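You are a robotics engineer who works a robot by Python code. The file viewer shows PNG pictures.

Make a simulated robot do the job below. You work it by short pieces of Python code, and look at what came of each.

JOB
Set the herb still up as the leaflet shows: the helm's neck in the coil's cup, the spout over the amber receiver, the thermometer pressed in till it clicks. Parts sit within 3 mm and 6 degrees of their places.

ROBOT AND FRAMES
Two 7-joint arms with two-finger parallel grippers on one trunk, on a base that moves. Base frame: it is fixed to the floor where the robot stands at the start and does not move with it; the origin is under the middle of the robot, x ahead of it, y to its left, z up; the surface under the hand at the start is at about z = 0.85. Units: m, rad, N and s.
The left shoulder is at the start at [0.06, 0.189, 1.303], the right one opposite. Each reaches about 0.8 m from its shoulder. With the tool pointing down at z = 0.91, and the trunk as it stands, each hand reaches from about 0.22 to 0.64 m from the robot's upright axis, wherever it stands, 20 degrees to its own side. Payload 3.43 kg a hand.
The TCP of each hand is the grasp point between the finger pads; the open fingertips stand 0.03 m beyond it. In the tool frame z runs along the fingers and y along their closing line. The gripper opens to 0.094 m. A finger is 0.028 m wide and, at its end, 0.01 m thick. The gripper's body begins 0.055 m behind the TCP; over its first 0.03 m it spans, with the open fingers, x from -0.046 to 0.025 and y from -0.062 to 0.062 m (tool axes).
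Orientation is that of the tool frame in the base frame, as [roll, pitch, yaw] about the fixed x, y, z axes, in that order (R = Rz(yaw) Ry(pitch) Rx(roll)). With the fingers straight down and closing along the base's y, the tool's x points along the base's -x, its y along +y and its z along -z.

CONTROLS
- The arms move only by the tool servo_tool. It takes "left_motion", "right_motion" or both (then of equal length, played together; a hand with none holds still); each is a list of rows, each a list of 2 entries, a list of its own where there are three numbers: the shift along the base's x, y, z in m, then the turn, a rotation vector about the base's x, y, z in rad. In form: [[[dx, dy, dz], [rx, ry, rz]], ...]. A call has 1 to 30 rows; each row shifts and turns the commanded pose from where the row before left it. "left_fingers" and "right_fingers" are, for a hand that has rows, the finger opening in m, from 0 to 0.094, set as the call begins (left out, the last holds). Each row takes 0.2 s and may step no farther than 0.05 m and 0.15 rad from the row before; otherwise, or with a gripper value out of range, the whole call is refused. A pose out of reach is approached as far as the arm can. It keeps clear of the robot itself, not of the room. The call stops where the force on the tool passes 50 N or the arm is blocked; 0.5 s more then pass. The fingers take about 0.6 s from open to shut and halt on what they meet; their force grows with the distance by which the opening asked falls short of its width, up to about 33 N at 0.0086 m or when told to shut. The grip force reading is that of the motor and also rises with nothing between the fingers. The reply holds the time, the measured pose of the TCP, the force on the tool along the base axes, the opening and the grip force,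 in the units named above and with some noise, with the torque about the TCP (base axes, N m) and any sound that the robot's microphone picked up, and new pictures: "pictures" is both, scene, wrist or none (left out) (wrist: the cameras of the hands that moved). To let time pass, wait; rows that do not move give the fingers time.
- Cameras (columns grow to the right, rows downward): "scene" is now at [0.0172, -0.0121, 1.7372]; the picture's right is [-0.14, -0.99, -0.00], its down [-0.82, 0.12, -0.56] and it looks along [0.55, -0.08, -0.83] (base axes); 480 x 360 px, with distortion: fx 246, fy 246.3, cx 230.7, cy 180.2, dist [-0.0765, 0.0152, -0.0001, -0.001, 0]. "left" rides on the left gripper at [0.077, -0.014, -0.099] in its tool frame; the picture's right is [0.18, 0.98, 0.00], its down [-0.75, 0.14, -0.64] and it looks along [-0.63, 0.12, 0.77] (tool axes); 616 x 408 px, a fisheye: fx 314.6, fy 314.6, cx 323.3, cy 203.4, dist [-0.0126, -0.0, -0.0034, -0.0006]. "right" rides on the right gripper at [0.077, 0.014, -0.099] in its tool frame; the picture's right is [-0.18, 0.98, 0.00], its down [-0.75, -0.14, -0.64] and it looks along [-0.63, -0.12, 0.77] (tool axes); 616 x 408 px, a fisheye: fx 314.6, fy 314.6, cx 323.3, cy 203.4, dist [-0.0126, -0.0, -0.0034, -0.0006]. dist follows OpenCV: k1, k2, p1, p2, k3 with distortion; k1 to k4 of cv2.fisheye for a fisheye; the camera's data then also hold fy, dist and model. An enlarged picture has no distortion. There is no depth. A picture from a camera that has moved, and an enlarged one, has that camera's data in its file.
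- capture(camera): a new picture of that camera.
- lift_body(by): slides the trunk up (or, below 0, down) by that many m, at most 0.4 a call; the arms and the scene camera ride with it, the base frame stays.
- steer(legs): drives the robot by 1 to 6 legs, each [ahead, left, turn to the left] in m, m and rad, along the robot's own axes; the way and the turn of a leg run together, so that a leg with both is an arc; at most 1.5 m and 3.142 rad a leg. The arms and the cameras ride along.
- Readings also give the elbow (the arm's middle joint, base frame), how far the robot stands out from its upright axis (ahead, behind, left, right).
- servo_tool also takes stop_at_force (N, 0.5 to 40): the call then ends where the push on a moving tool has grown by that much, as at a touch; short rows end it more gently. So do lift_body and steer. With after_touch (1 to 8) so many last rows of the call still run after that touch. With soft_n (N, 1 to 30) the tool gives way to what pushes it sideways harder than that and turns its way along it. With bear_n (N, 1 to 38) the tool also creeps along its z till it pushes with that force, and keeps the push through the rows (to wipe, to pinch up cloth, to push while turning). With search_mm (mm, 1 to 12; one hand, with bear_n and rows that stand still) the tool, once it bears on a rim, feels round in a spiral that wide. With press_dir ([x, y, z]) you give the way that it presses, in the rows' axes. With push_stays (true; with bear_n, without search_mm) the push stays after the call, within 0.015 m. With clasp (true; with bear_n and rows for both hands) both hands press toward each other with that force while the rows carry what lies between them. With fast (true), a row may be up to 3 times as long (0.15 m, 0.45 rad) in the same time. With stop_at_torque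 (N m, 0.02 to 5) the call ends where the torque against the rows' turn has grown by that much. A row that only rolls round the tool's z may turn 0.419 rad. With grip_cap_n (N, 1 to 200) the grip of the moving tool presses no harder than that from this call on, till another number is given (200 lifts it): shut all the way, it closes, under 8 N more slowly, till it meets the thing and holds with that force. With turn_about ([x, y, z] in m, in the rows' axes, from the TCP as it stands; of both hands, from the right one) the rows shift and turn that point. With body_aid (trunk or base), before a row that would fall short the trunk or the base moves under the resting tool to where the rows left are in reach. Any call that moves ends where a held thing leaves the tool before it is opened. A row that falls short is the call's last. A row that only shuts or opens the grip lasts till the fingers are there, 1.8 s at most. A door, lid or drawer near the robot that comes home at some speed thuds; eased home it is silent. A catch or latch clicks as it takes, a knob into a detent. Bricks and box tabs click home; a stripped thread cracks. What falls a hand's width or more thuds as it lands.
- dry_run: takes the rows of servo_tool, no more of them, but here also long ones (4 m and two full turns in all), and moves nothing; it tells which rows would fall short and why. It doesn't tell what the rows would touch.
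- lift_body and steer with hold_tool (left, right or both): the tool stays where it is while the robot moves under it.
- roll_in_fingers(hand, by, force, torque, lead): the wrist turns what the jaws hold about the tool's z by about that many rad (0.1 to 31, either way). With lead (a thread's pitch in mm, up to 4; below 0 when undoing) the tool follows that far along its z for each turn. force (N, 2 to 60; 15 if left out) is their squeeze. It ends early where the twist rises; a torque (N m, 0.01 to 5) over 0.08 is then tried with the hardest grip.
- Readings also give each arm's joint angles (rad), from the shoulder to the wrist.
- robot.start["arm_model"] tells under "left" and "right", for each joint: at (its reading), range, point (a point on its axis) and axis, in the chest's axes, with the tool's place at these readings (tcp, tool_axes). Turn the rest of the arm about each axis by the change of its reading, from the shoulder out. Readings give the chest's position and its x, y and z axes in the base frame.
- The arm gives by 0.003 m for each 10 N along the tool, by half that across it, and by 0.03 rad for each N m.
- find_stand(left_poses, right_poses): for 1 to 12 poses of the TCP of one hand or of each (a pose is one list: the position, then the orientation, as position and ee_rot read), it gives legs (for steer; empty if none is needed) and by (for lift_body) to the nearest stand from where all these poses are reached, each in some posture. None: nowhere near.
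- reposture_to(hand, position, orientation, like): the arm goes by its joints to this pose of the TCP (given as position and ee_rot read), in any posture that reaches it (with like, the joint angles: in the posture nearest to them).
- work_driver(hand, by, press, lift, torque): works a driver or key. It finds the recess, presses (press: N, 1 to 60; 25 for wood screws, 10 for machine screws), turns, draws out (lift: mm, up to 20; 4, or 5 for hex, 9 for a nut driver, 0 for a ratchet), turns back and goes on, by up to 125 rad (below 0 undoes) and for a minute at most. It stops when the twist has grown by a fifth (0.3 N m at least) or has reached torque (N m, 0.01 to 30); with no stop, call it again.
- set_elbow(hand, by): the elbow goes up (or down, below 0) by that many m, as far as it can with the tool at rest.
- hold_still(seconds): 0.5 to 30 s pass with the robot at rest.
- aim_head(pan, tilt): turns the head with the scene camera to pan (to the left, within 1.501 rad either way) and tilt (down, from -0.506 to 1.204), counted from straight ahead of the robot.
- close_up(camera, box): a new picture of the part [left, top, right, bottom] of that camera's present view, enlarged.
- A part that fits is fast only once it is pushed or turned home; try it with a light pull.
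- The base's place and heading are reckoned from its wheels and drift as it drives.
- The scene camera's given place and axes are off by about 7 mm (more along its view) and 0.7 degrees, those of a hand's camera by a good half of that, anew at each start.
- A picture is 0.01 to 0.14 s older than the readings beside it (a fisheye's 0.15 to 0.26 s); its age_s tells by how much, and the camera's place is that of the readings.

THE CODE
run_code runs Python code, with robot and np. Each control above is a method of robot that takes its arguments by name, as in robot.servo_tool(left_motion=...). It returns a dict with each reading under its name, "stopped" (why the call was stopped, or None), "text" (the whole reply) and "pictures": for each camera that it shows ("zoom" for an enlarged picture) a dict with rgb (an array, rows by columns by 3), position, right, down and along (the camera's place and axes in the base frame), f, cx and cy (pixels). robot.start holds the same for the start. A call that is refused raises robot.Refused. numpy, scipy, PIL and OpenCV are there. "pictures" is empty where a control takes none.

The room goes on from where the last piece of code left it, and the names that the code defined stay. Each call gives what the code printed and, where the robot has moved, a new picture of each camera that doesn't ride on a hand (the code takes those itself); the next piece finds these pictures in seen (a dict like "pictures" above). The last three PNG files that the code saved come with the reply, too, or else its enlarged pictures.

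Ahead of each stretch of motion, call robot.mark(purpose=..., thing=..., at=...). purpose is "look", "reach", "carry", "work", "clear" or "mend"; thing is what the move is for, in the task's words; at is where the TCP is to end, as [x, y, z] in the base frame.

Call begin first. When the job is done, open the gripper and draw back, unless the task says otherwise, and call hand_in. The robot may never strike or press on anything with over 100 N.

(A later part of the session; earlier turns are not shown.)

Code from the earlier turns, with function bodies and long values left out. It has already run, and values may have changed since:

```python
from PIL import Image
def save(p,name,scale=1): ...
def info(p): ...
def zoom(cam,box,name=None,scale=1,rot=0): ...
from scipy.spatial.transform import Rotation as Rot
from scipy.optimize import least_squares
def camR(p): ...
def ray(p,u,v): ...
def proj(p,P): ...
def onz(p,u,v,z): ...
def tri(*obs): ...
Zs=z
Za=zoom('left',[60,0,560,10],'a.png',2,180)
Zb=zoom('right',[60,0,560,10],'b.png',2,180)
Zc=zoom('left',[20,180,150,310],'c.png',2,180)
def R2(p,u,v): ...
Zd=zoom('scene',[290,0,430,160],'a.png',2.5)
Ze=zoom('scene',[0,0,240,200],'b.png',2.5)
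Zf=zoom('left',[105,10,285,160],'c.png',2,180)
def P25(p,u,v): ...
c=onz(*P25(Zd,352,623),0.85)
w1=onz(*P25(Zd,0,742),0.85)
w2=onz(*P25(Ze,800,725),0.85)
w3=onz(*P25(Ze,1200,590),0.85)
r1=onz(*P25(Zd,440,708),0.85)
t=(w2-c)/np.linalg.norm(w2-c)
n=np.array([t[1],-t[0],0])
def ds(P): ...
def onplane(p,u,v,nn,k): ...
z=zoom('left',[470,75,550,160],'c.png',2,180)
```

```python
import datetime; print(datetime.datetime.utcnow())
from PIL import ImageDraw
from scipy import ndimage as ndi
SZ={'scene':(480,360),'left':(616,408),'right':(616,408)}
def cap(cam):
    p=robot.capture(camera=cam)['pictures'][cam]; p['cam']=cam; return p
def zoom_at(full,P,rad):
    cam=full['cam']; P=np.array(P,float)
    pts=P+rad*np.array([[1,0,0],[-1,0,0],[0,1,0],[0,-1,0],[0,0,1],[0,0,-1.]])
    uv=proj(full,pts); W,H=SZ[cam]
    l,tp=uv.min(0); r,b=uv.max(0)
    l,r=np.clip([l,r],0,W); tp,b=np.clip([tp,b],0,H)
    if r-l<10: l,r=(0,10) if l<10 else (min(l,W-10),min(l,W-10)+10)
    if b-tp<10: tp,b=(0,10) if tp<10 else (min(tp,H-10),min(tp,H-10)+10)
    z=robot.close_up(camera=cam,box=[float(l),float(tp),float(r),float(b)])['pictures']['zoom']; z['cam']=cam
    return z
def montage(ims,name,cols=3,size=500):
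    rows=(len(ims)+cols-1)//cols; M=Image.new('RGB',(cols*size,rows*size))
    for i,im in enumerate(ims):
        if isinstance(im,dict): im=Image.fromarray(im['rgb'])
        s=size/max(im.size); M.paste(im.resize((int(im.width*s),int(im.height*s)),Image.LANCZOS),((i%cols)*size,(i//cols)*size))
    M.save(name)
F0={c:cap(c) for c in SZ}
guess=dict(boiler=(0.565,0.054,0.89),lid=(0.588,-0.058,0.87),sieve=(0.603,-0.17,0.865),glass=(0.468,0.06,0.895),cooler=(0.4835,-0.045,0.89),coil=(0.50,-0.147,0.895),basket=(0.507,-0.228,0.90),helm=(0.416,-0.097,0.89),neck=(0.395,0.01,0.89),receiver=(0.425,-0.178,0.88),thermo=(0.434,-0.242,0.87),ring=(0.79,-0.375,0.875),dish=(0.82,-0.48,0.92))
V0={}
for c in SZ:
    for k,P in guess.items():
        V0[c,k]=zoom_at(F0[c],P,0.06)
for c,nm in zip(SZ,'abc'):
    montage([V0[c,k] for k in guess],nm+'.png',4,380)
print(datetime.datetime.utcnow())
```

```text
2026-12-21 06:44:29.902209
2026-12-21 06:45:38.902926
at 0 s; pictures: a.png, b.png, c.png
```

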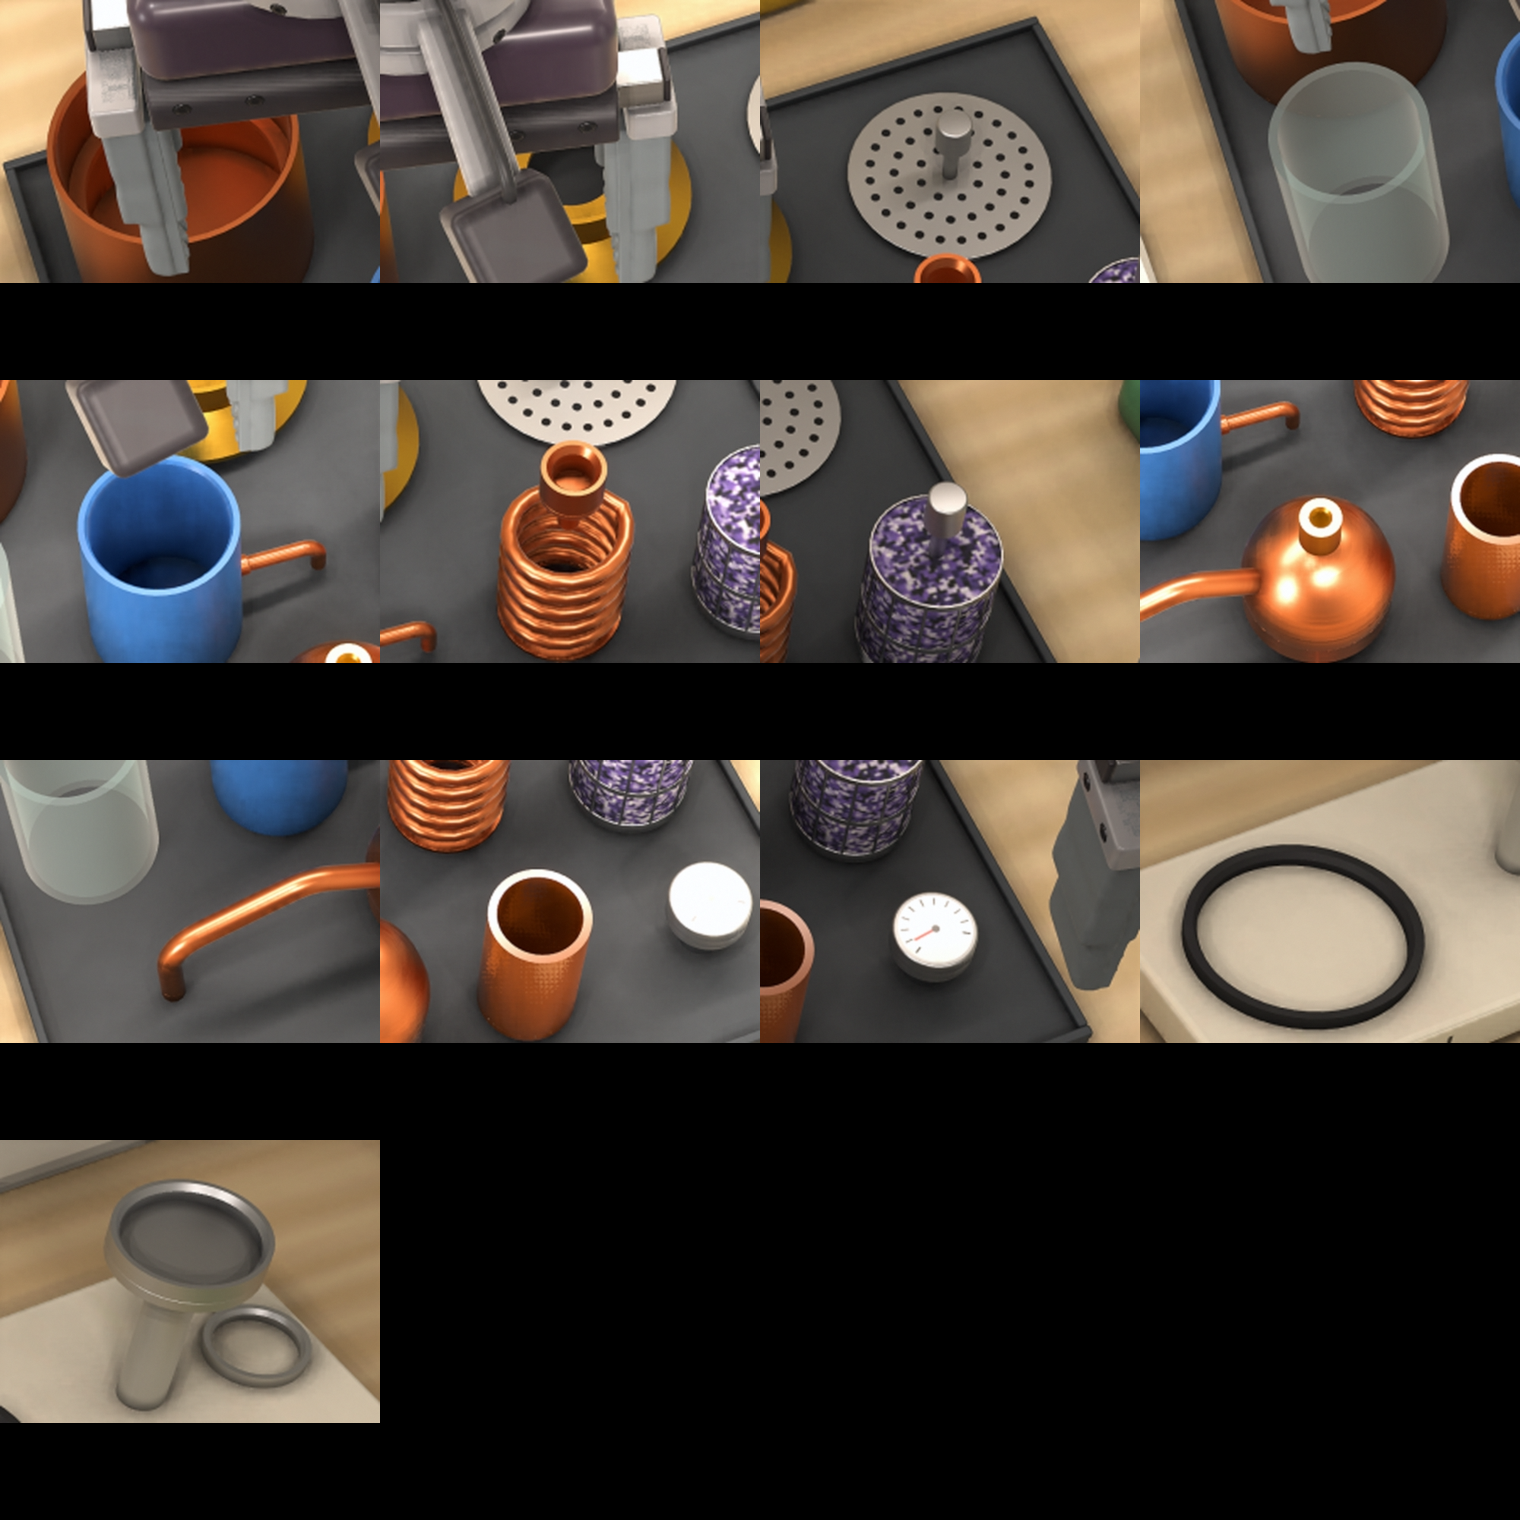

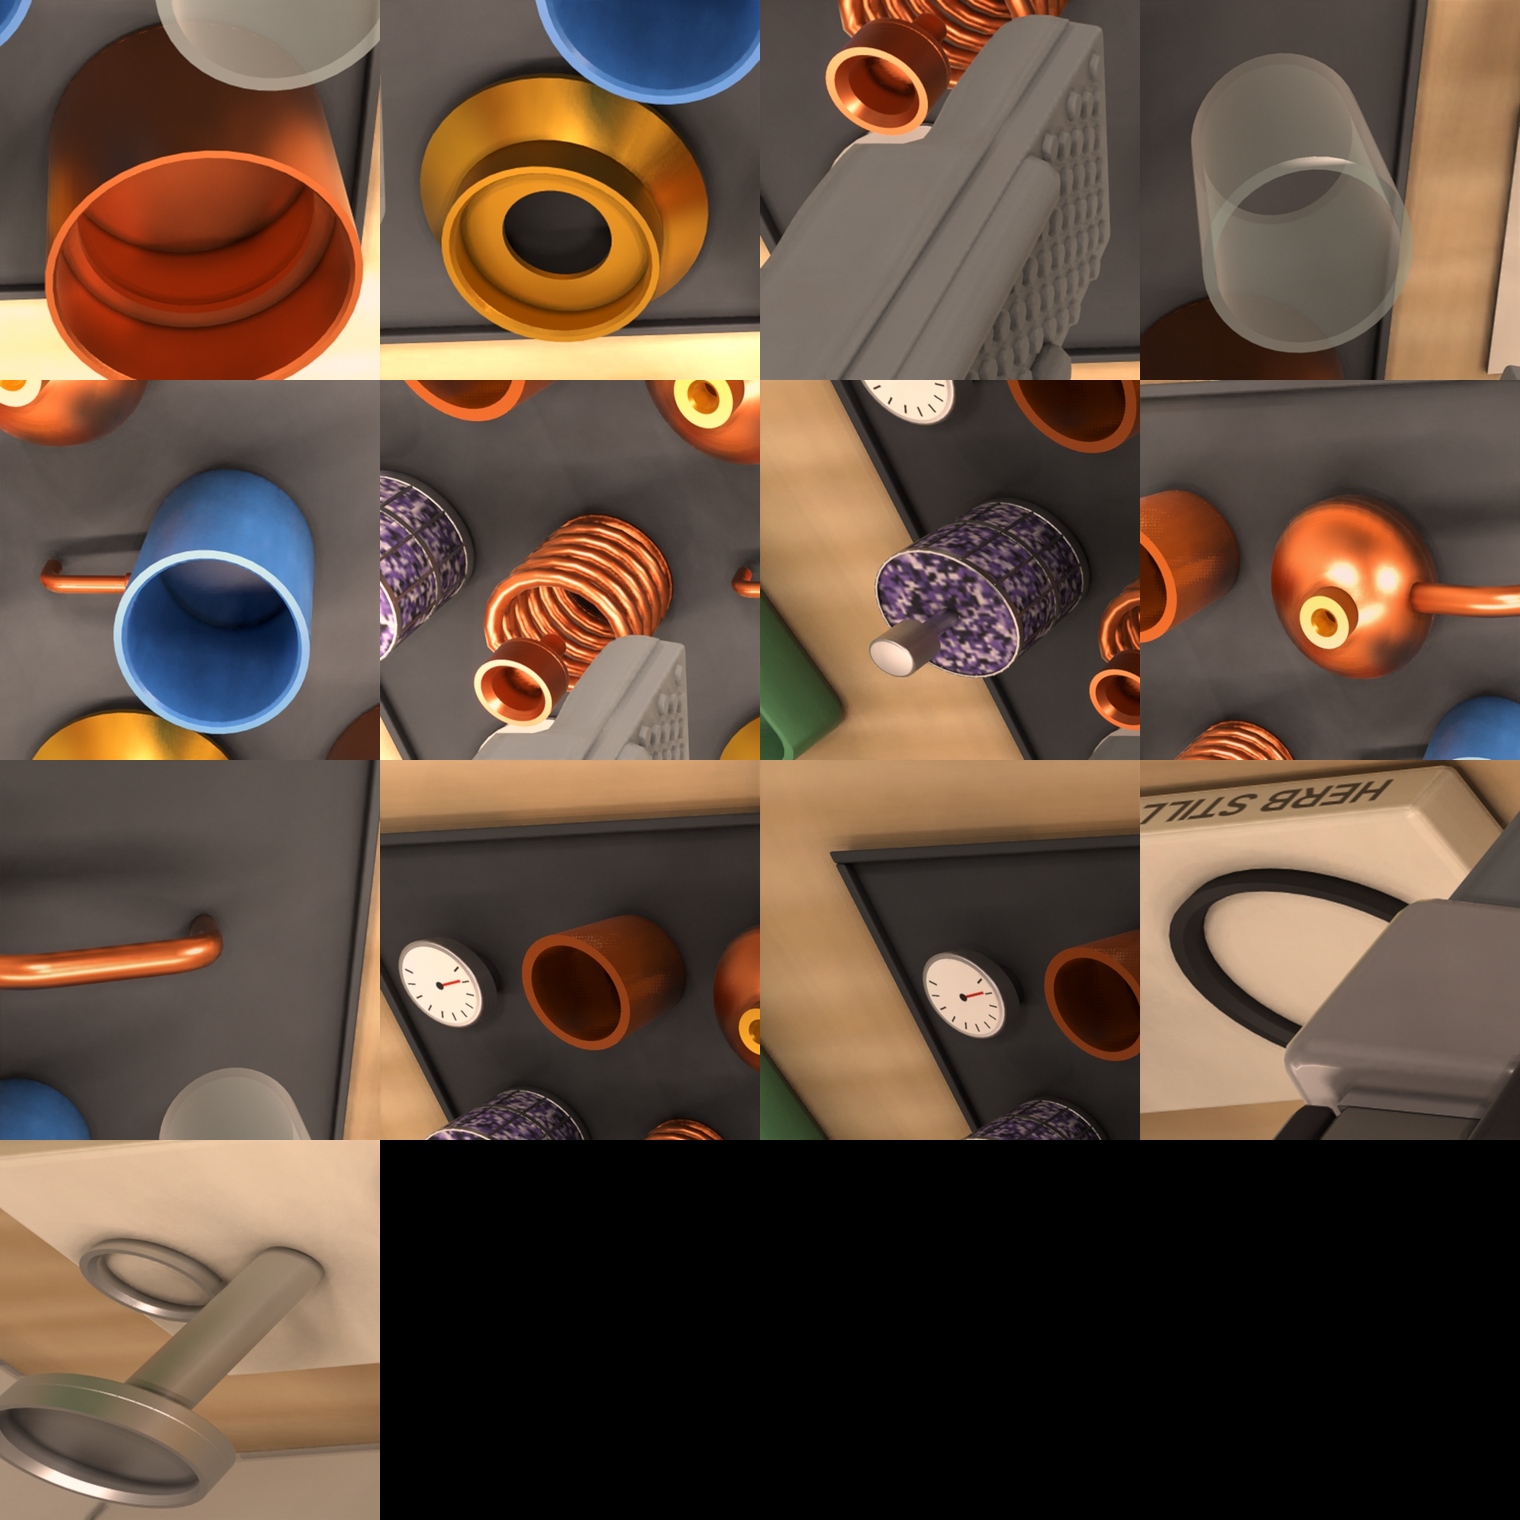

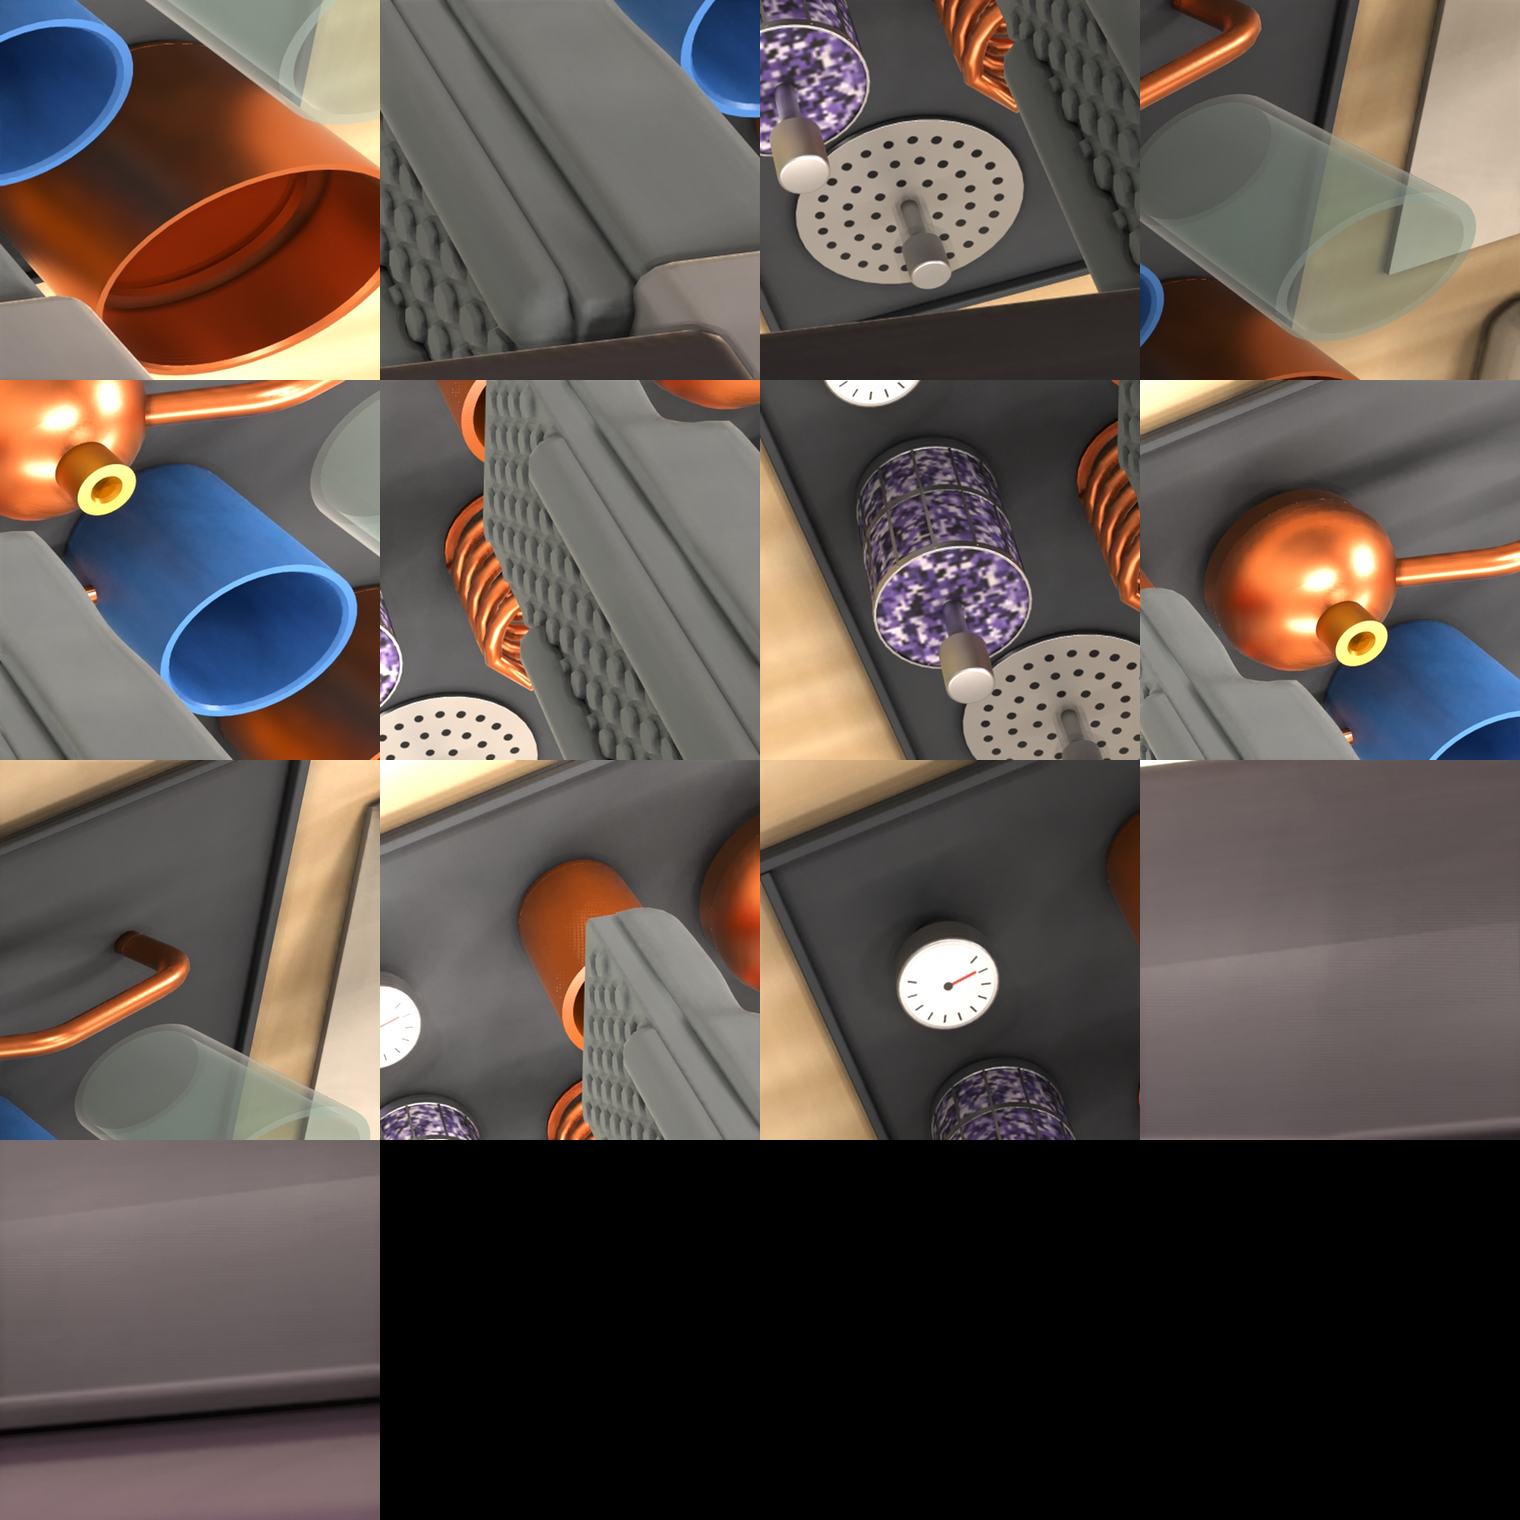

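```python
CAL={c:np.zeros(6) for c in SZ}   # camera-frame position and rotation corrections
def pose(p,cal=None):
    cal=CAL[p['cam']] if cal is None else cal
    if '_R' not in p: p['_R']=camR(p)
    R=p['_R']; return np.array(p['position'],float)+R@cal[:3], R@Rot.from_rotvec(cal[3:]).as_matrix()
def cp(p,cal=None):
    o,R=pose(p,cal); q={k:v for k,v in p.items() if k!='_R'}; q.update(position=o,right=R[:,0],down=R[:,1],along=R[:,2]); return q
def plane_pts(p,uv,z,oR=None):
    o,R=pose(p) if oR is None else oR
    uv=np.atleast_2d(uv); d=np.c_[(uv[:,0]-p['cx'])/p['f'],(uv[:,1]-p['cy'])/p['f'],np.ones(len(uv))]@R.T
    return o+d*((z-o[2])/d[:,2])[:,None]
def fitcirc(xy):
    A=np.c_[2*xy[:,0],2*xy[:,1],np.ones(len(xy))]; s=np.linalg.lstsq(A,(xy[:,:2]**2).sum(1),rcond=None)[0]
    return s[0],s[1],np.sqrt(s[2]+s[0]**2+s[1]**2)
def circ(c,z,r,a):
    return np.c_[c[0]+r*np.cos(a),c[1]+r*np.sin(a),np.full(len(a),z)]
def edge_fit(p,c,z,r,arc=(0,360),wins=(5,3,2),sign=0,fixr=False,N=120,skip=None):
    # arc in degrees, measured from the direction toward the camera (0 = near side)
    if '_s' not in p: p['_s']=ndi.gaussian_filter(p['rgb'].astype(float),(1,1,0))
    I=p['_s']; H,W=I.shape[:2]; q=cp(p); c=np.array(c[:2],float)
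    a0=np.arctan2(q['position'][1]-c[1],q['position'][0]-c[0])
    arcs=[arc] if np.isscalar(arc[0]) else arc
    tot=sum(b-a for a,b in arcs)
    a=np.concatenate([a0+np.radians(np.linspace(x,y,max(4,int(N*(y-x)/tot)),endpoint=False)) for x,y in arcs])
    for w in wins:
        uv=proj(q,circ(c,z,r,a)); tg=proj(q,circ(c,z,r,a+0.01))-uv; nr=np.c_[tg[:,1],-tg[:,0]]; nr/=np.linalg.norm(nr,axis=1)[:,None]
        out=proj(q,circ(c,z,r*1.05,a))-uv; nr*=np.sign((out*nr).sum(1))[:,None]
        s=np.arange(-w-1,w+1.01,0.25); pts=uv[:,None]+nr[:,None]*s[None,:,None]
        val=np.stack([ndi.map_coordinates(I[...,k],[pts[...,1],pts[...,0]],order=1,mode='nearest') for k in range(3)],-1)
        g=val[:,8:]-val[:,:-8]; ss=s[4:-4]
        G=np.linalg.norm(g,axis=2) if sign==0 else sign*g.sum(2)/1.7
        i=G.argmax(1); gm=G.max(1)
        ok=(i>0)&(i<len(ss)-1)&(gm>4)&(uv[:,0]>w)&(uv[:,0]<W-w)&(uv[:,1]>w)&(uv[:,1]<H-w)
        e=(uv+nr*ss[i][:,None])[ok]
        if len(e)<6: return None
        X=plane_pts(p,e,z); px=np.linalg.norm(X-q['position'],axis=1).mean()/p['f']
        f=lambda v:(np.hypot(X[:,0]-v[0],X[:,1]-v[1])-(r if fixr else v[2]))/px
        sol=least_squares(f,[c[0],c[1],r],loss='cauchy',f_scale=0.6,x_scale=px); c=sol.x[:2]; r=r if fixr else sol.x[2]
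        res=f(sol.x)
    good=abs(res)<1.2
    return dict(pic=p,uv=e[good],c=c,z=z,r=r,rms=float(np.sqrt(np.mean(res[good]**2))),frac=good.sum()/len(a))
def man_fit(p,uv,z,**k):
    X=plane_pts(p,np.array(uv,float),z); x,y,r=fitcirc(X); return edge_fit(p,(x,y),z,r,**k)
def draw(p,fits=(),circles=(),pts=(),size=None,rot=False):
    s=2 if size is None else size/max(p['rgb'].shape[:2])
    im=Image.fromarray(p['rgb']); im=im.resize((round(im.width*s),round(im.height*s)),Image.LANCZOS); d=ImageDraw.Draw(im); q=cp(p)
    for f in fits:
        if f is None: continue
        for u,v in (f['uv']+0.5)*s-0.5: d.ellipse([u-1,v-1,u+1,v+1],fill=(0,255,0))
    for c,z,r in circles:
        uv=(proj(q,circ(c,z,r,np.linspace(0,2*np.pi,90)))+0.5)*s-0.5
        for u,v in uv: d.rectangle([u-0.5,v-0.5,u+0.5,v+0.5],fill=(0,255,255))
    for P in pts:
        u,v=(proj(q,P)[0]+0.5)*s-0.5; d.line([u-5,v,u+5,v],fill=(255,0,255)); d.line([u,v-5,u,v+5],fill=(255,0,255))
    return im.rotate(180) if rot else im
keys=list(guess)
def mm(cam,k,pts):  # montage coords -> picture coords
    i=keys.index(k); p=V0[cam,k]; s=max(p['rgb'].shape[:2])/380
    return (np.array(pts,float)-[(i%4)*380,(i//4)*380]+0.5)*s-0.5
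OBS=[]
def add(cam,k,name,z,pts,**kw):
    f=man_fit(V0[cam,k],mm(cam,k,pts),z,**kw); f['name']=name; f['stand']=0; OBS.append(f); print(cam,name,f['c'],round(f['r'],4),round(f['rms'],2),round(f['frac'],2))
add('scene','boiler','boiler.top',0.923,[(47,150),(65,205),(120,240),(230,232),(300,160)],arc=(-100,100))
add('left','boiler','boiler.top',0.923,[(46,285),(120,175),(215,151),(330,195),(363,270),(85,360)])
add('right','boiler','boiler.top',0.923,[(97,315),(170,222),(330,164),(190,374),(330,322)])
add('left','lid','lid.top',0.885,[(442,245),(540,166),(660,260),(565,341)])
add('scene','sieve','sieve.disc',0.857,[(848,176),(945,92),(1052,178),(900,247)])
add('right','sieve','sieve.disc',0.857,[(797,215),(920,120),(1024,188),(880,282)])
add('scene','sieve','sieve.top',0.89,[(937,123),(954,109),(972,123),(955,138)],wins=(3,2))
add('right','sieve','sieve.top',0.89,[(909,275),(930,260),(951,273),(930,289)],wins=(3,2))
add('scene','glass','glass.top',0.94,[(1269,138),(1350,62),(1429,130),(1350,202)])
add('left','glass','glass.top',0.94,[(1203,260),(1310,156),(1413,245),(1305,352)])
add('right','glass','glass.top',0.94,[(1277,298),(1420,193),(1476,230),(1335,340)])
add('scene','cooler','cooler.top',0.923,[(78,525),(165,456),(241,520),(160,594)])
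add('left','cooler','cooler.top',0.923,[(114,635),(205,550),(310,645),(218,733)])
add('right','cooler','cooler.top',0.923,[(160,668),(300,564),(357,605),(220,715)])
add('scene','coil','coil.top',0.94,[(541,468),(574,441),(607,468),(574,497)],wins=(3,2))
add('left','coil','coil.top',0.94,[(474,685),(505,660),(553,700),(522,725)],wins=(3,2))
add('scene','basket','basket.top',0.947,[(929,498),(948,481),(967,498),(948,515)],wins=(3,2))
add('left','basket','basket.top',0.947,[(869,652),(886,638),(914,661),(897,675)],wins=(3,2))
add('right','basket','basket.top',0.947,[(948,685),(971,666),(995,684),(971,702)],wins=(3,2))
add('scene','helm','helm.top',0.926,[(1299,518),(1320,498),(1342,518),(1320,538)],wins=(3,2))
add('left','helm','helm.top',0.926,[(1300,620),(1322,596),(1349,623),(1326,647)],wins=(3,2))
add('right','helm','helm.top',0.926,[(1335,648),(1365,620),(1388,639),(1357,666)],wins=(3,2))
add('scene','receiver','receiver.top',0.91,[(488,915),(540,869),(593,918),(540,962)])
add('left','receiver','receiver.top',0.91,[(522,975),(560,935),(630,1008),(592,1050)])
add('scene','thermo','thermo.top',0.88,[(894,930),(935,892),(978,930),(936,967)],wins=(3,2))
add('left','thermo','thermo.top',0.88,[(922,980),(950,952),(1005,1010),(980,1038)],wins=(3,2))
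add('right','thermo','thermo.top',0.88,[(897,990),(952,936),(999,980),(945,1029)],wins=(3,2))
add('scene','ring','ring.top',0.878,[(1182,925),(1290,844),(1425,940),(1390,880)],arc=(90,270))
add('left','ring','ring.top',0.878,[(1169,935),(1200,1000),(1280,1045),(1200,893),(1300,878)],arc=(40,230))
add('scene','dish','dish.top',0.96,[(110,1225),(185,1180),(275,1243),(205,1292)])
add('left','dish','dish.top',0.96,[(0,1412),(40,1397),(205,1480),(160,1507),(60,1485)])
add('scene','dish','small.top',0.877,[(201,1338),(255,1304),(312,1348),(262,1380)])
montage([draw(f['pic'],[f],size=380) for f in OBS[:16]],'a.png',4,380)
montage([draw(f['pic'],[f],size=380) for f in OBS[16:]],'b.png',4,380)
```

```text
scene boiler.top [0.5453 0.0579] 0.0447 0.34 0.81
left boiler.top [0.5698 0.0565] 0.0467 0.35 0.78
right boiler.top [0.5715 0.0561] 0.0462 0.49 0.36
left lid.top [ 0.5986 -0.063 ] 0.0343 0.32 0.98
scene sieve.disc [ 0.5912 -0.1676] 0.0396 0.5 0.94
right sieve.disc [ 0.6166 -0.1816] 0.0413 0.58 0.64
scene sieve.top [ 0.5921 -0.1678] 0.0062 0.45 0.84
right sieve.top [ 0.6186 -0.1807] 0.007 0.54 0.81
scene glass.top [0.4448 0.0498] 0.0286 0.51 0.89
left glass.top [0.4644 0.0477] 0.0299 0.3 0.96
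right glass.top [0.4652 0.047 ] 0.0295 0.55 0.91
scene cooler.top [ 0.4644 -0.0322] 0.0287 0.43 0.89
left cooler.top [ 0.4848 -0.0378] 0.03 0.23 1.0
right cooler.top [ 0.4855 -0.0359] 0.0298 0.64 0.91
scene coil.top [ 0.4935 -0.1443] 0.0114 0.31 0.98
left coil.top [ 0.5157 -0.1569] 0.0122 0.2 0.99
scene basket.top [ 0.4873 -0.2165] 0.0063 0.53 0.88
left basket.top [ 0.5091 -0.2302] 0.0068 0.53 0.76
right basket.top [ 0.5076 -0.2269] 0.0068 0.52 0.53
scene helm.top [ 0.3993 -0.0897] 0.0079 0.22 1.0
left helm.top [ 0.4172 -0.0973] 0.0082 0.14 1.0
right helm.top [ 0.4166 -0.0962] 0.0082 0.19 1.0
scene receiver.top [ 0.4048 -0.1598] 0.0189 0.27 1.0
left receiver.top [ 0.4212 -0.1722] 0.02 0.2 0.99
scene thermo.top [ 0.4167 -0.2306] 0.0153 0.38 0.93
left thermo.top [ 0.4359 -0.2426] 0.016 0.34 1.0
right thermo.top [ 0.4339 -0.2413] 0.0159 0.66 0.72
scene ring.top [ 0.7715 -0.3577] 0.0514 0.32 1.0
left ring.top [ 0.8122 -0.3794] 0.0542 0.27 0.74
scene dish.top [ 0.8106 -0.4675] 0.0332 0.68 0.81
left dish.top [ 0.8616 -0.5043] 0.0353 0.51 0.36
scene small.top [ 0.8235 -0.5231] 0.024 0.59 0.6
at 0 s; pictures: a.png, b.png
```

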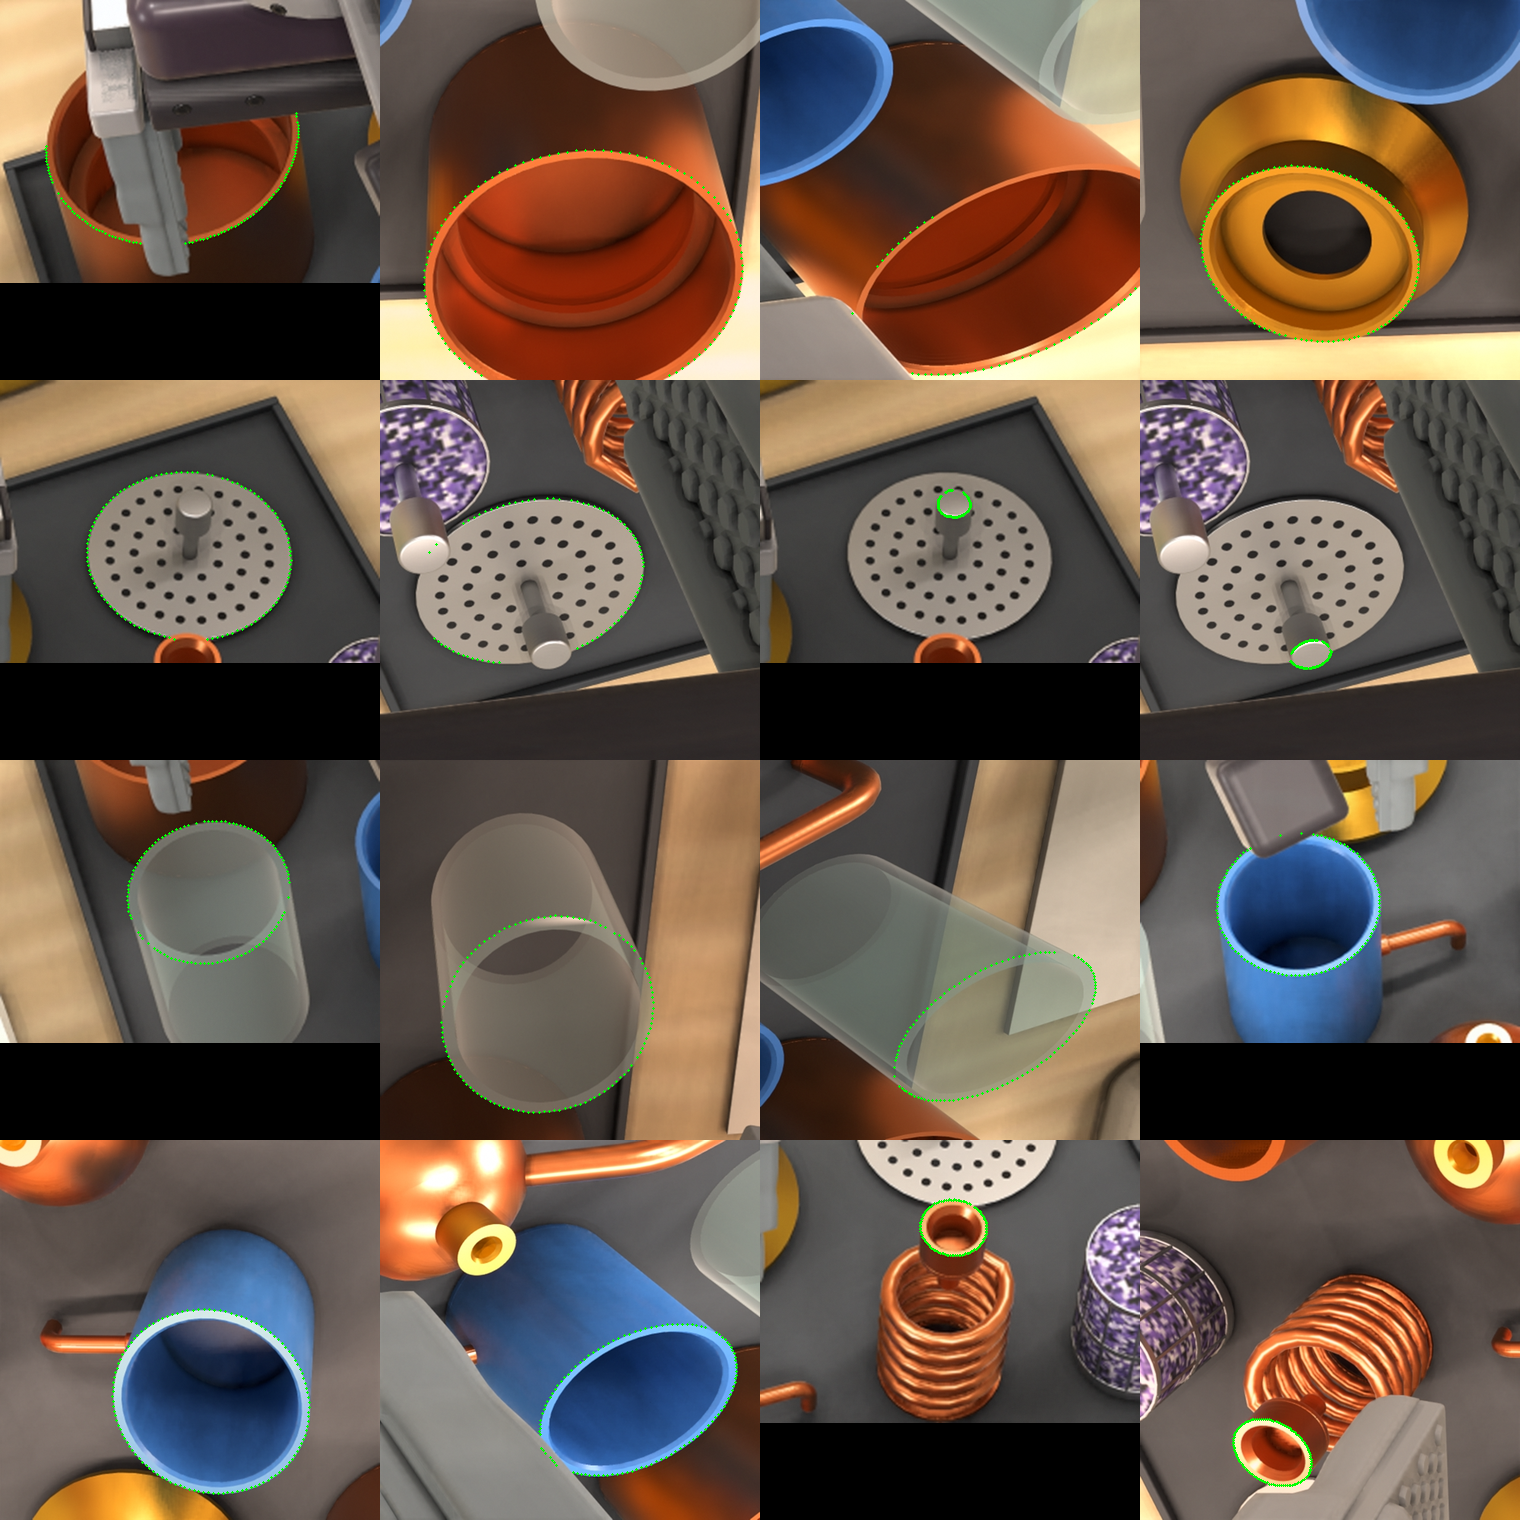

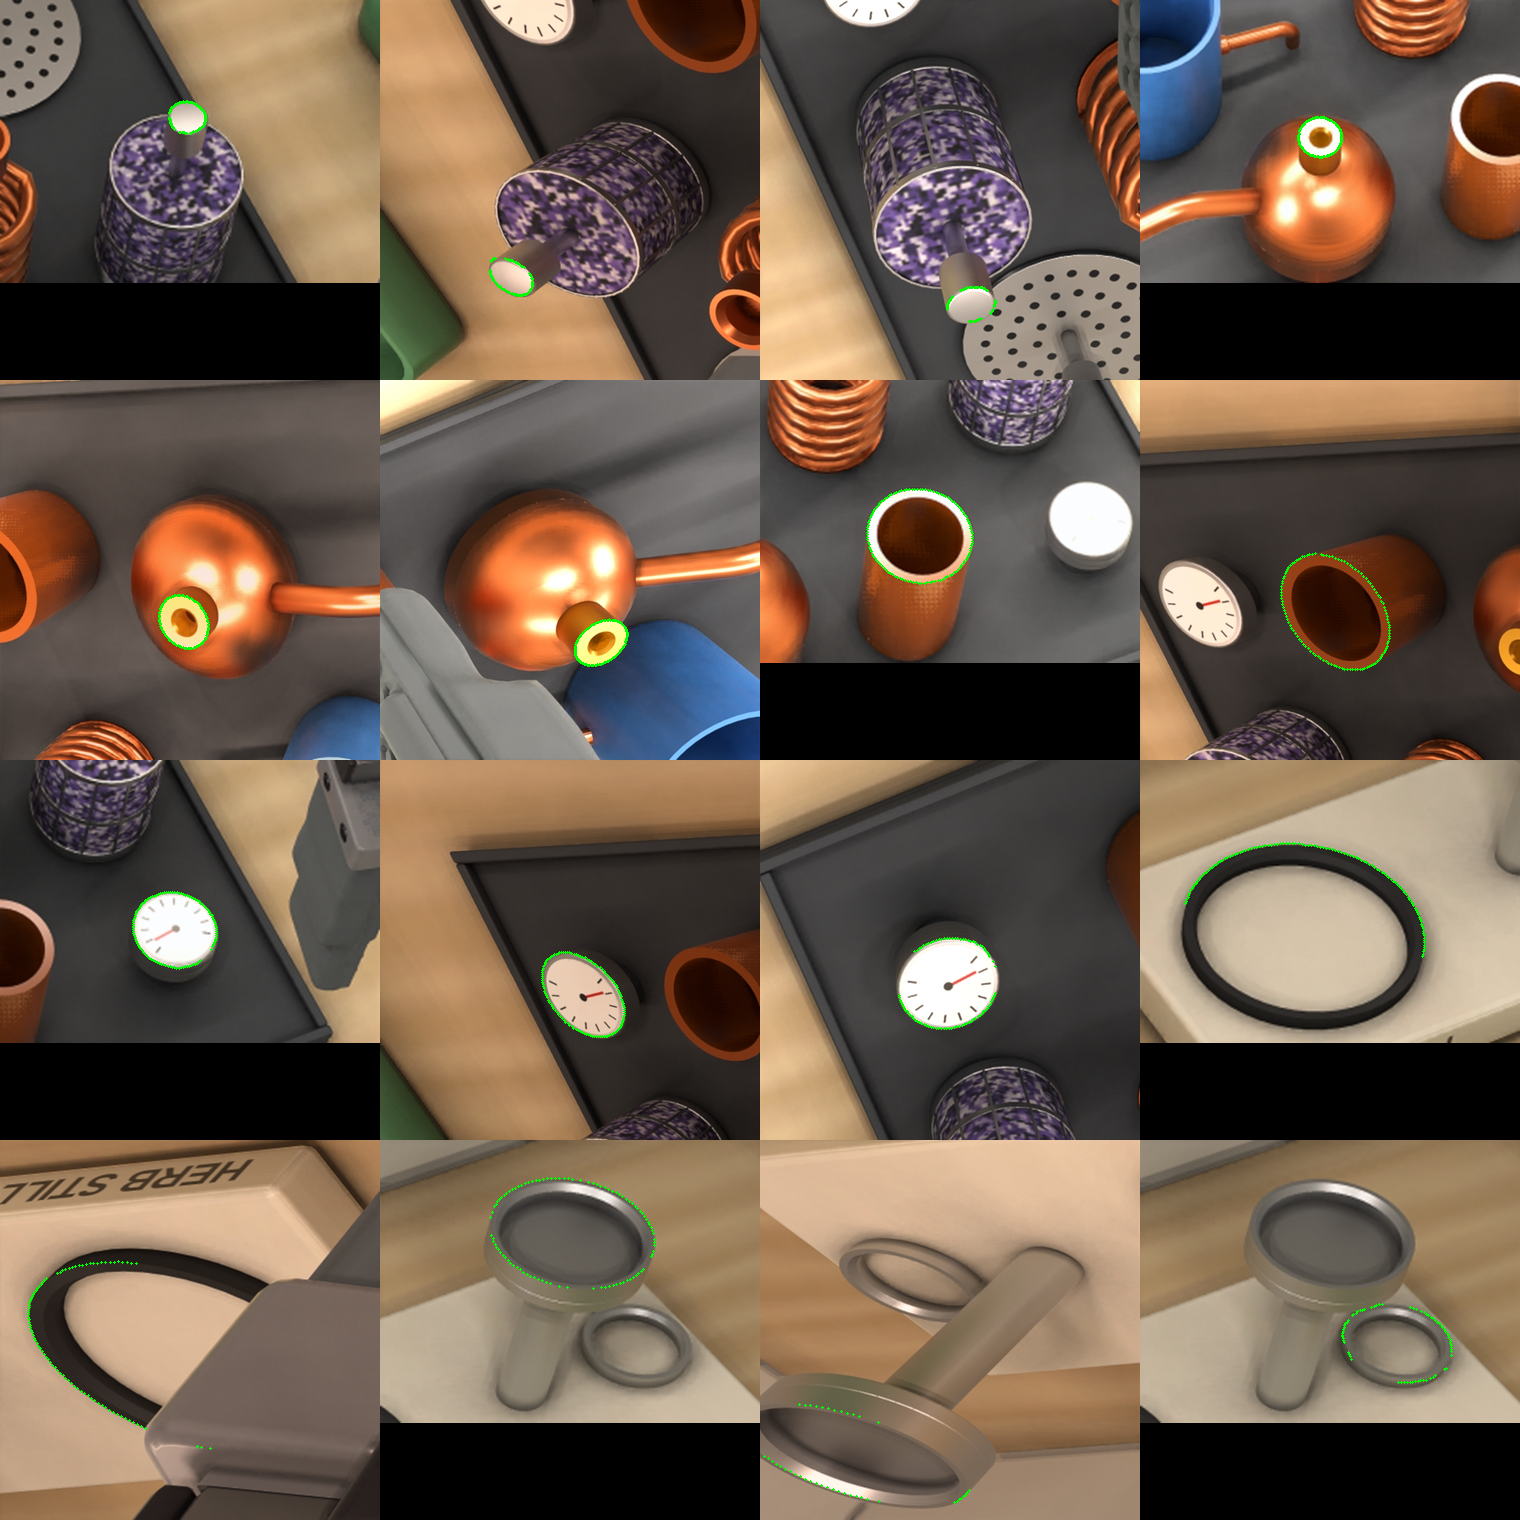

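```python
OBS=[f for f in OBS if not (f['name']=='dish.top' and f['pic']['cam']=='left')]
PRI={'scene':np.array([.005,.005,.02,.008,.008,.008]),'left':np.array([.0028,.0028,.006,.0045,.0045,.0045]),'right':np.array([.0028,.0028,.006,.0045,.0045,.0045])}
def BA(OBS,zpri={},rpri={},sig=0.6,verbose=True,extra=None):
    names=sorted({f['name'] for f in OBS}); objs=sorted({n.split('.')[0] for n in names}); cams=list(SZ)
    x0=[CAL[c] for c in cams]
    for o in objs: x0.append(np.mean([f['c'] for f in OBS if f['name'].split('.')[0]==o],0))
    for n in names: x0.append([np.mean([f['z'] for f in OBS if f['name']==n]),np.mean([f['r'] for f in OBS if f['name']==n])])
    x0=np.concatenate(x0); io=18; ic=18+2*len(objs)
    def res(x,per=False):
        out=[]
        for f in OBS:
            p=f['pic']; k=cams.index(p['cam']); oR=pose(p,x[6*k:6*k+6])
            j=io+2*objs.index(f['name'].split('.')[0]); i=ic+2*names.index(f['name']); uv=f['uv'][::3]
            g=lambda uv:np.linalg.norm(plane_pts(p,uv,x[i],oR)[:,:2]-x[j:j+2],axis=1)
            r0=g(uv); gr=np.hypot(g(uv+[.1,0])-r0,g(uv+[0,.1])-r0)*10
            e=(r0-x[i+1])/gr; out.append(e if per else e/sig*np.sqrt(8/len(uv)))
        if per: return out
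        for k,c in enumerate(cams): out.append(x[6*k:6*k+6]/PRI[c])
        for n in names:
            i=ic+2*names.index(n); z0,s=zpri.get(n,(x0[i],0.03)); out.append([(x[i]-z0)/s])
            if n in rpri: out.append([(x[i+1]-rpri[n][0])/rpri[n][1]])
        return np.concatenate(out)
    sol=least_squares(res,x0,x_scale=0.001,loss='soft_l1',f_scale=2); x=sol.x
    sd=np.sqrt(np.diag(np.linalg.pinv(sol.jac.T@sol.jac)))
    M={}
    for n in names:
        j=io+2*objs.index(n.split('.')[0]); i=ic+2*names.index(n); M[n]=(x[j:j+2].copy(),x[i],x[i+1])
        if verbose: print(n.ljust(14),x[j:j+2],'z %.4f r %.4f'%(x[i],x[i+1]),'sd',sd[j:j+2],sd[i].round(4))
    cal={c:x[6*k:6*k+6] for k,c in enumerate(cams)}
    if verbose:
        for k,c in enumerate(cams): print(c,cal[c],sd[6*k:6*k+6])
        print([(f['pic']['cam'][0],f['name'],round(float(np.sqrt(np.mean(e**2))),1)) for f,e in zip(OBS,res(x,True))])
    return M,cal
M0,cal0=BA(OBS)
```

```text
basket.top     [ 0.5007 -0.2249] z 0.9518 r 0.0066 sd [0.0042 0.0024] 0.0049
boiler.top     [0.5603 0.0525] z 0.9292 r 0.0451 sd [0.0048 0.0033] 0.0052
coil.top       [ 0.5032 -0.1506] z 0.9519 r 0.0115 sd [0.0042 0.0021] 0.0049
cooler.top     [ 0.4778 -0.038 ] z 0.9291 r 0.0291 sd [0.004  0.0024] 0.0051
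dish.top       [ 0.8392 -0.4891] z 0.9600 r 0.0346 sd [0.0321 0.0188] 0.03
glass.top      [0.4591 0.0451] z 0.9444 r 0.0290 sd [0.0039 0.0031] 0.005
helm.top       [ 0.4128 -0.0958] z 0.9292 r 0.0081 sd [0.0035 0.0021] 0.0051
lid.top        [ 0.5929 -0.0641] z 0.8850 r 0.0339 sd [0.0228 0.0045] 0.03
receiver.top   [ 0.4141 -0.1655] z 0.9216 r 0.0191 sd [0.0035 0.0021] 0.0052
ring.top       [ 0.7934 -0.3724] z 0.8842 r 0.0521 sd [0.0075 0.0041] 0.0057
sieve.disc     [ 0.6116 -0.1776] z 0.8571 r 0.0407 sd [0.0054 0.0024] 0.0059
sieve.top      [ 0.6116 -0.1776] z 0.8918 r 0.0067 sd [0.0054 0.0024] 0.0056
small.top      [ 0.8516 -0.5456] z 0.8770 r 0.0248 sd [0.0295 0.019 ] 0.03
thermo.top     [ 0.4302 -0.2388] z 0.8835 r 0.0156 sd [0.0037 0.0024] 0.0056
scene [-0.0006  0.0012 -0.0082  0.0183  0.0057  0.0051] [0.0025 0.0024 0.0085 0.0013 0.0024 0.0029]
left [ 0.0013 -0.0027  0.0021  0.0041 -0.0057  0.0042] [0.0024 0.0023 0.0039 0.0013 0.0025 0.0027]
right [-0.0008  0.0031  0.0017  0.0128  0.009  -0.0039] [0.0026 0.0022 0.0039 0.0012 0.0024 0.0027]
[('s', 'boiler.top', 0.4), ('l', 'boiler.top', 0.3), ('r', 'boiler.top', 0.2), ('l', 'lid.top', 0.3), ('s', 'sieve.disc', 0.4), ('r', 'sieve.disc', 0.5), ('s', 'sieve.top', 1.2), ('r', 'sieve.top', 0.7), ('s', 'glass.top', 0.3), ('l', 'glass.top', 0.4), ('r', 'glass.top', 0.3), ('s', 'cooler.top', 0.2), ('l', 'cooler.top', 0.3), ('r', 'cooler.top', 0.5), ('s', 'coil.top', 0.2), ('l', 'coil.top', 0.2), ('s', 'basket.top', 0.9), ('l', 'basket.top', 0.7), ('r', 'basket.top', 0.6), ('s', 'helm.top', 0.5), ('l', 'helm.top', 0.2), ('r', 'helm.top', 0.3), ('s', 'receiver.top', 0.3), ('l', 'receiver.top', 0.3), ('s', 'thermo.top', 0.5), ('l', 'thermo.top', 0.5), ('r', 'thermo.top', 0.6), ('s', 'ring.top', 0.3), ('l', 'ring.top', 0.2), ('s',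 'dish.top', 0.2), ('s', 'small.top', 0.8)]
at 0 s; pictures: none, as the robot has not moved
```

```python
for c in SZ: CAL[c]=cal0[c].copy()
for q in (Zd,Ze,Zs): q['cam']='scene'
Zd_,Ze_=cp(Zd),cp(Ze)
c=onz(*P25(Zd_,352,623),0.852); w2=onz(*P25(Ze_,800,725),0.852)
t=(w2-c)/np.linalg.norm(w2-c); n=np.array([t[1],-t[0],0]); TH=np.arctan2(n[1],n[0]); print('heading',np.degrees(TH),'corner',ds(c))
for q in [P25(Ze_,520,208),P25(Ze_,1200,75)]: print('shelf back',ds(onplane(*q,n,c@n)))
for q in [P25(Zd_,872,112),P25(Zd_,855,153)]: print('shelf right',ds(onplane(*q,t,c@t)))
AM=robot.start['arm_model']['right']
def FK(q,AM=AM):
    R=np.eye(3); p=np.zeros(3); pts=[]
    for i in range(7):
        a=np.array(AM['axis'][i]); a=a/np.linalg.norm(a); o=np.array(AM['point'][i]); pts.append(R@o+p)
        Ri=Rot.from_rotvec(a*(q[i]-AM['at'][i])).as_matrix(); p=p+R@(o-Ri@o); R=R@Ri
    return R@np.array(AM['tcp'])+p, R@np.array(AM['tool_axes']).T, np.array(pts)
LIM=np.array(AM['range'])
def Rz(a): return Rot.from_rotvec([0,0,a]).as_matrix()
def toolR(psi,alpha):  # degrees: fingers lean toward azimuth psi (base frame) by alpha from straight down, camera on the near side
    return Rz(np.radians(psi))@Rot.from_rotvec([0,-np.radians(alpha),0]).as_matrix()@np.diag([-1.,1,-1])
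def IK(P,R,q0,AM=AM,w=0.003,marg=0.03):
    L=np.array(AM['range'])
    def f(q):
        p,Rr,_=FK(q,AM); return np.r_[(p-P),0.2*Rot.from_matrix(Rr@R.T).as_rotvec(),w*(q-q0)]
    s=least_squares(f,np.clip(q0,L[:,0]+marg+1e-3,L[:,1]-marg-1e-3),bounds=(L[:,0]+marg,L[:,1]-marg)); return s.x,np.linalg.norm(s.fun[:6])
print(toolR(0,0),toolR(0,30)[:,2])
r=robot.dry_run(right_motion=[[[0.1,0,-0.1],[0,-0.3,0]],[[0.4,0,0],[0,0,0]]]); print(r)
```

```text
heading 16.216903625649422 corner [ 0.8242 -0.9433  0.852 ]
shelf back [0.8242 0.037  1.4181]
shelf back [ 0.8242 -0.4782  1.4207]
shelf right [ 0.5724 -0.9433  1.4204]
shelf right [ 0.5689 -0.9433  1.399 ]
[[-1.  0.  0.]
 [ 0.  1.  0.]
 [ 0.  0. -1.]] [ 0.5    0.    -0.866]
{'stopped': None, 'text': 'right hand would fall short: row 2 (row 2: joint 6 at its end (1 is at the shoulder); short by 0.108 m and 0.0 rad; no clear posture reaches the last pose from here; it does with the base 0.2 m ahead and 0.0 to the left; with body_aid the robot looks for a place from which the rows are in reach)', 'right hand would fall short': 'row 2 (row 2: joint 6 at its end (1 is at the shoulder); short by 0.108 m and 0.0 rad; no clear posture reaches the last pose from here; it does with the base 0.2 m ahead and 0.0 to the left; with body_aid the robot looks for a place from which the rows are in reach)', 'pictures': {}}
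at 0 s; pictures: scene
```

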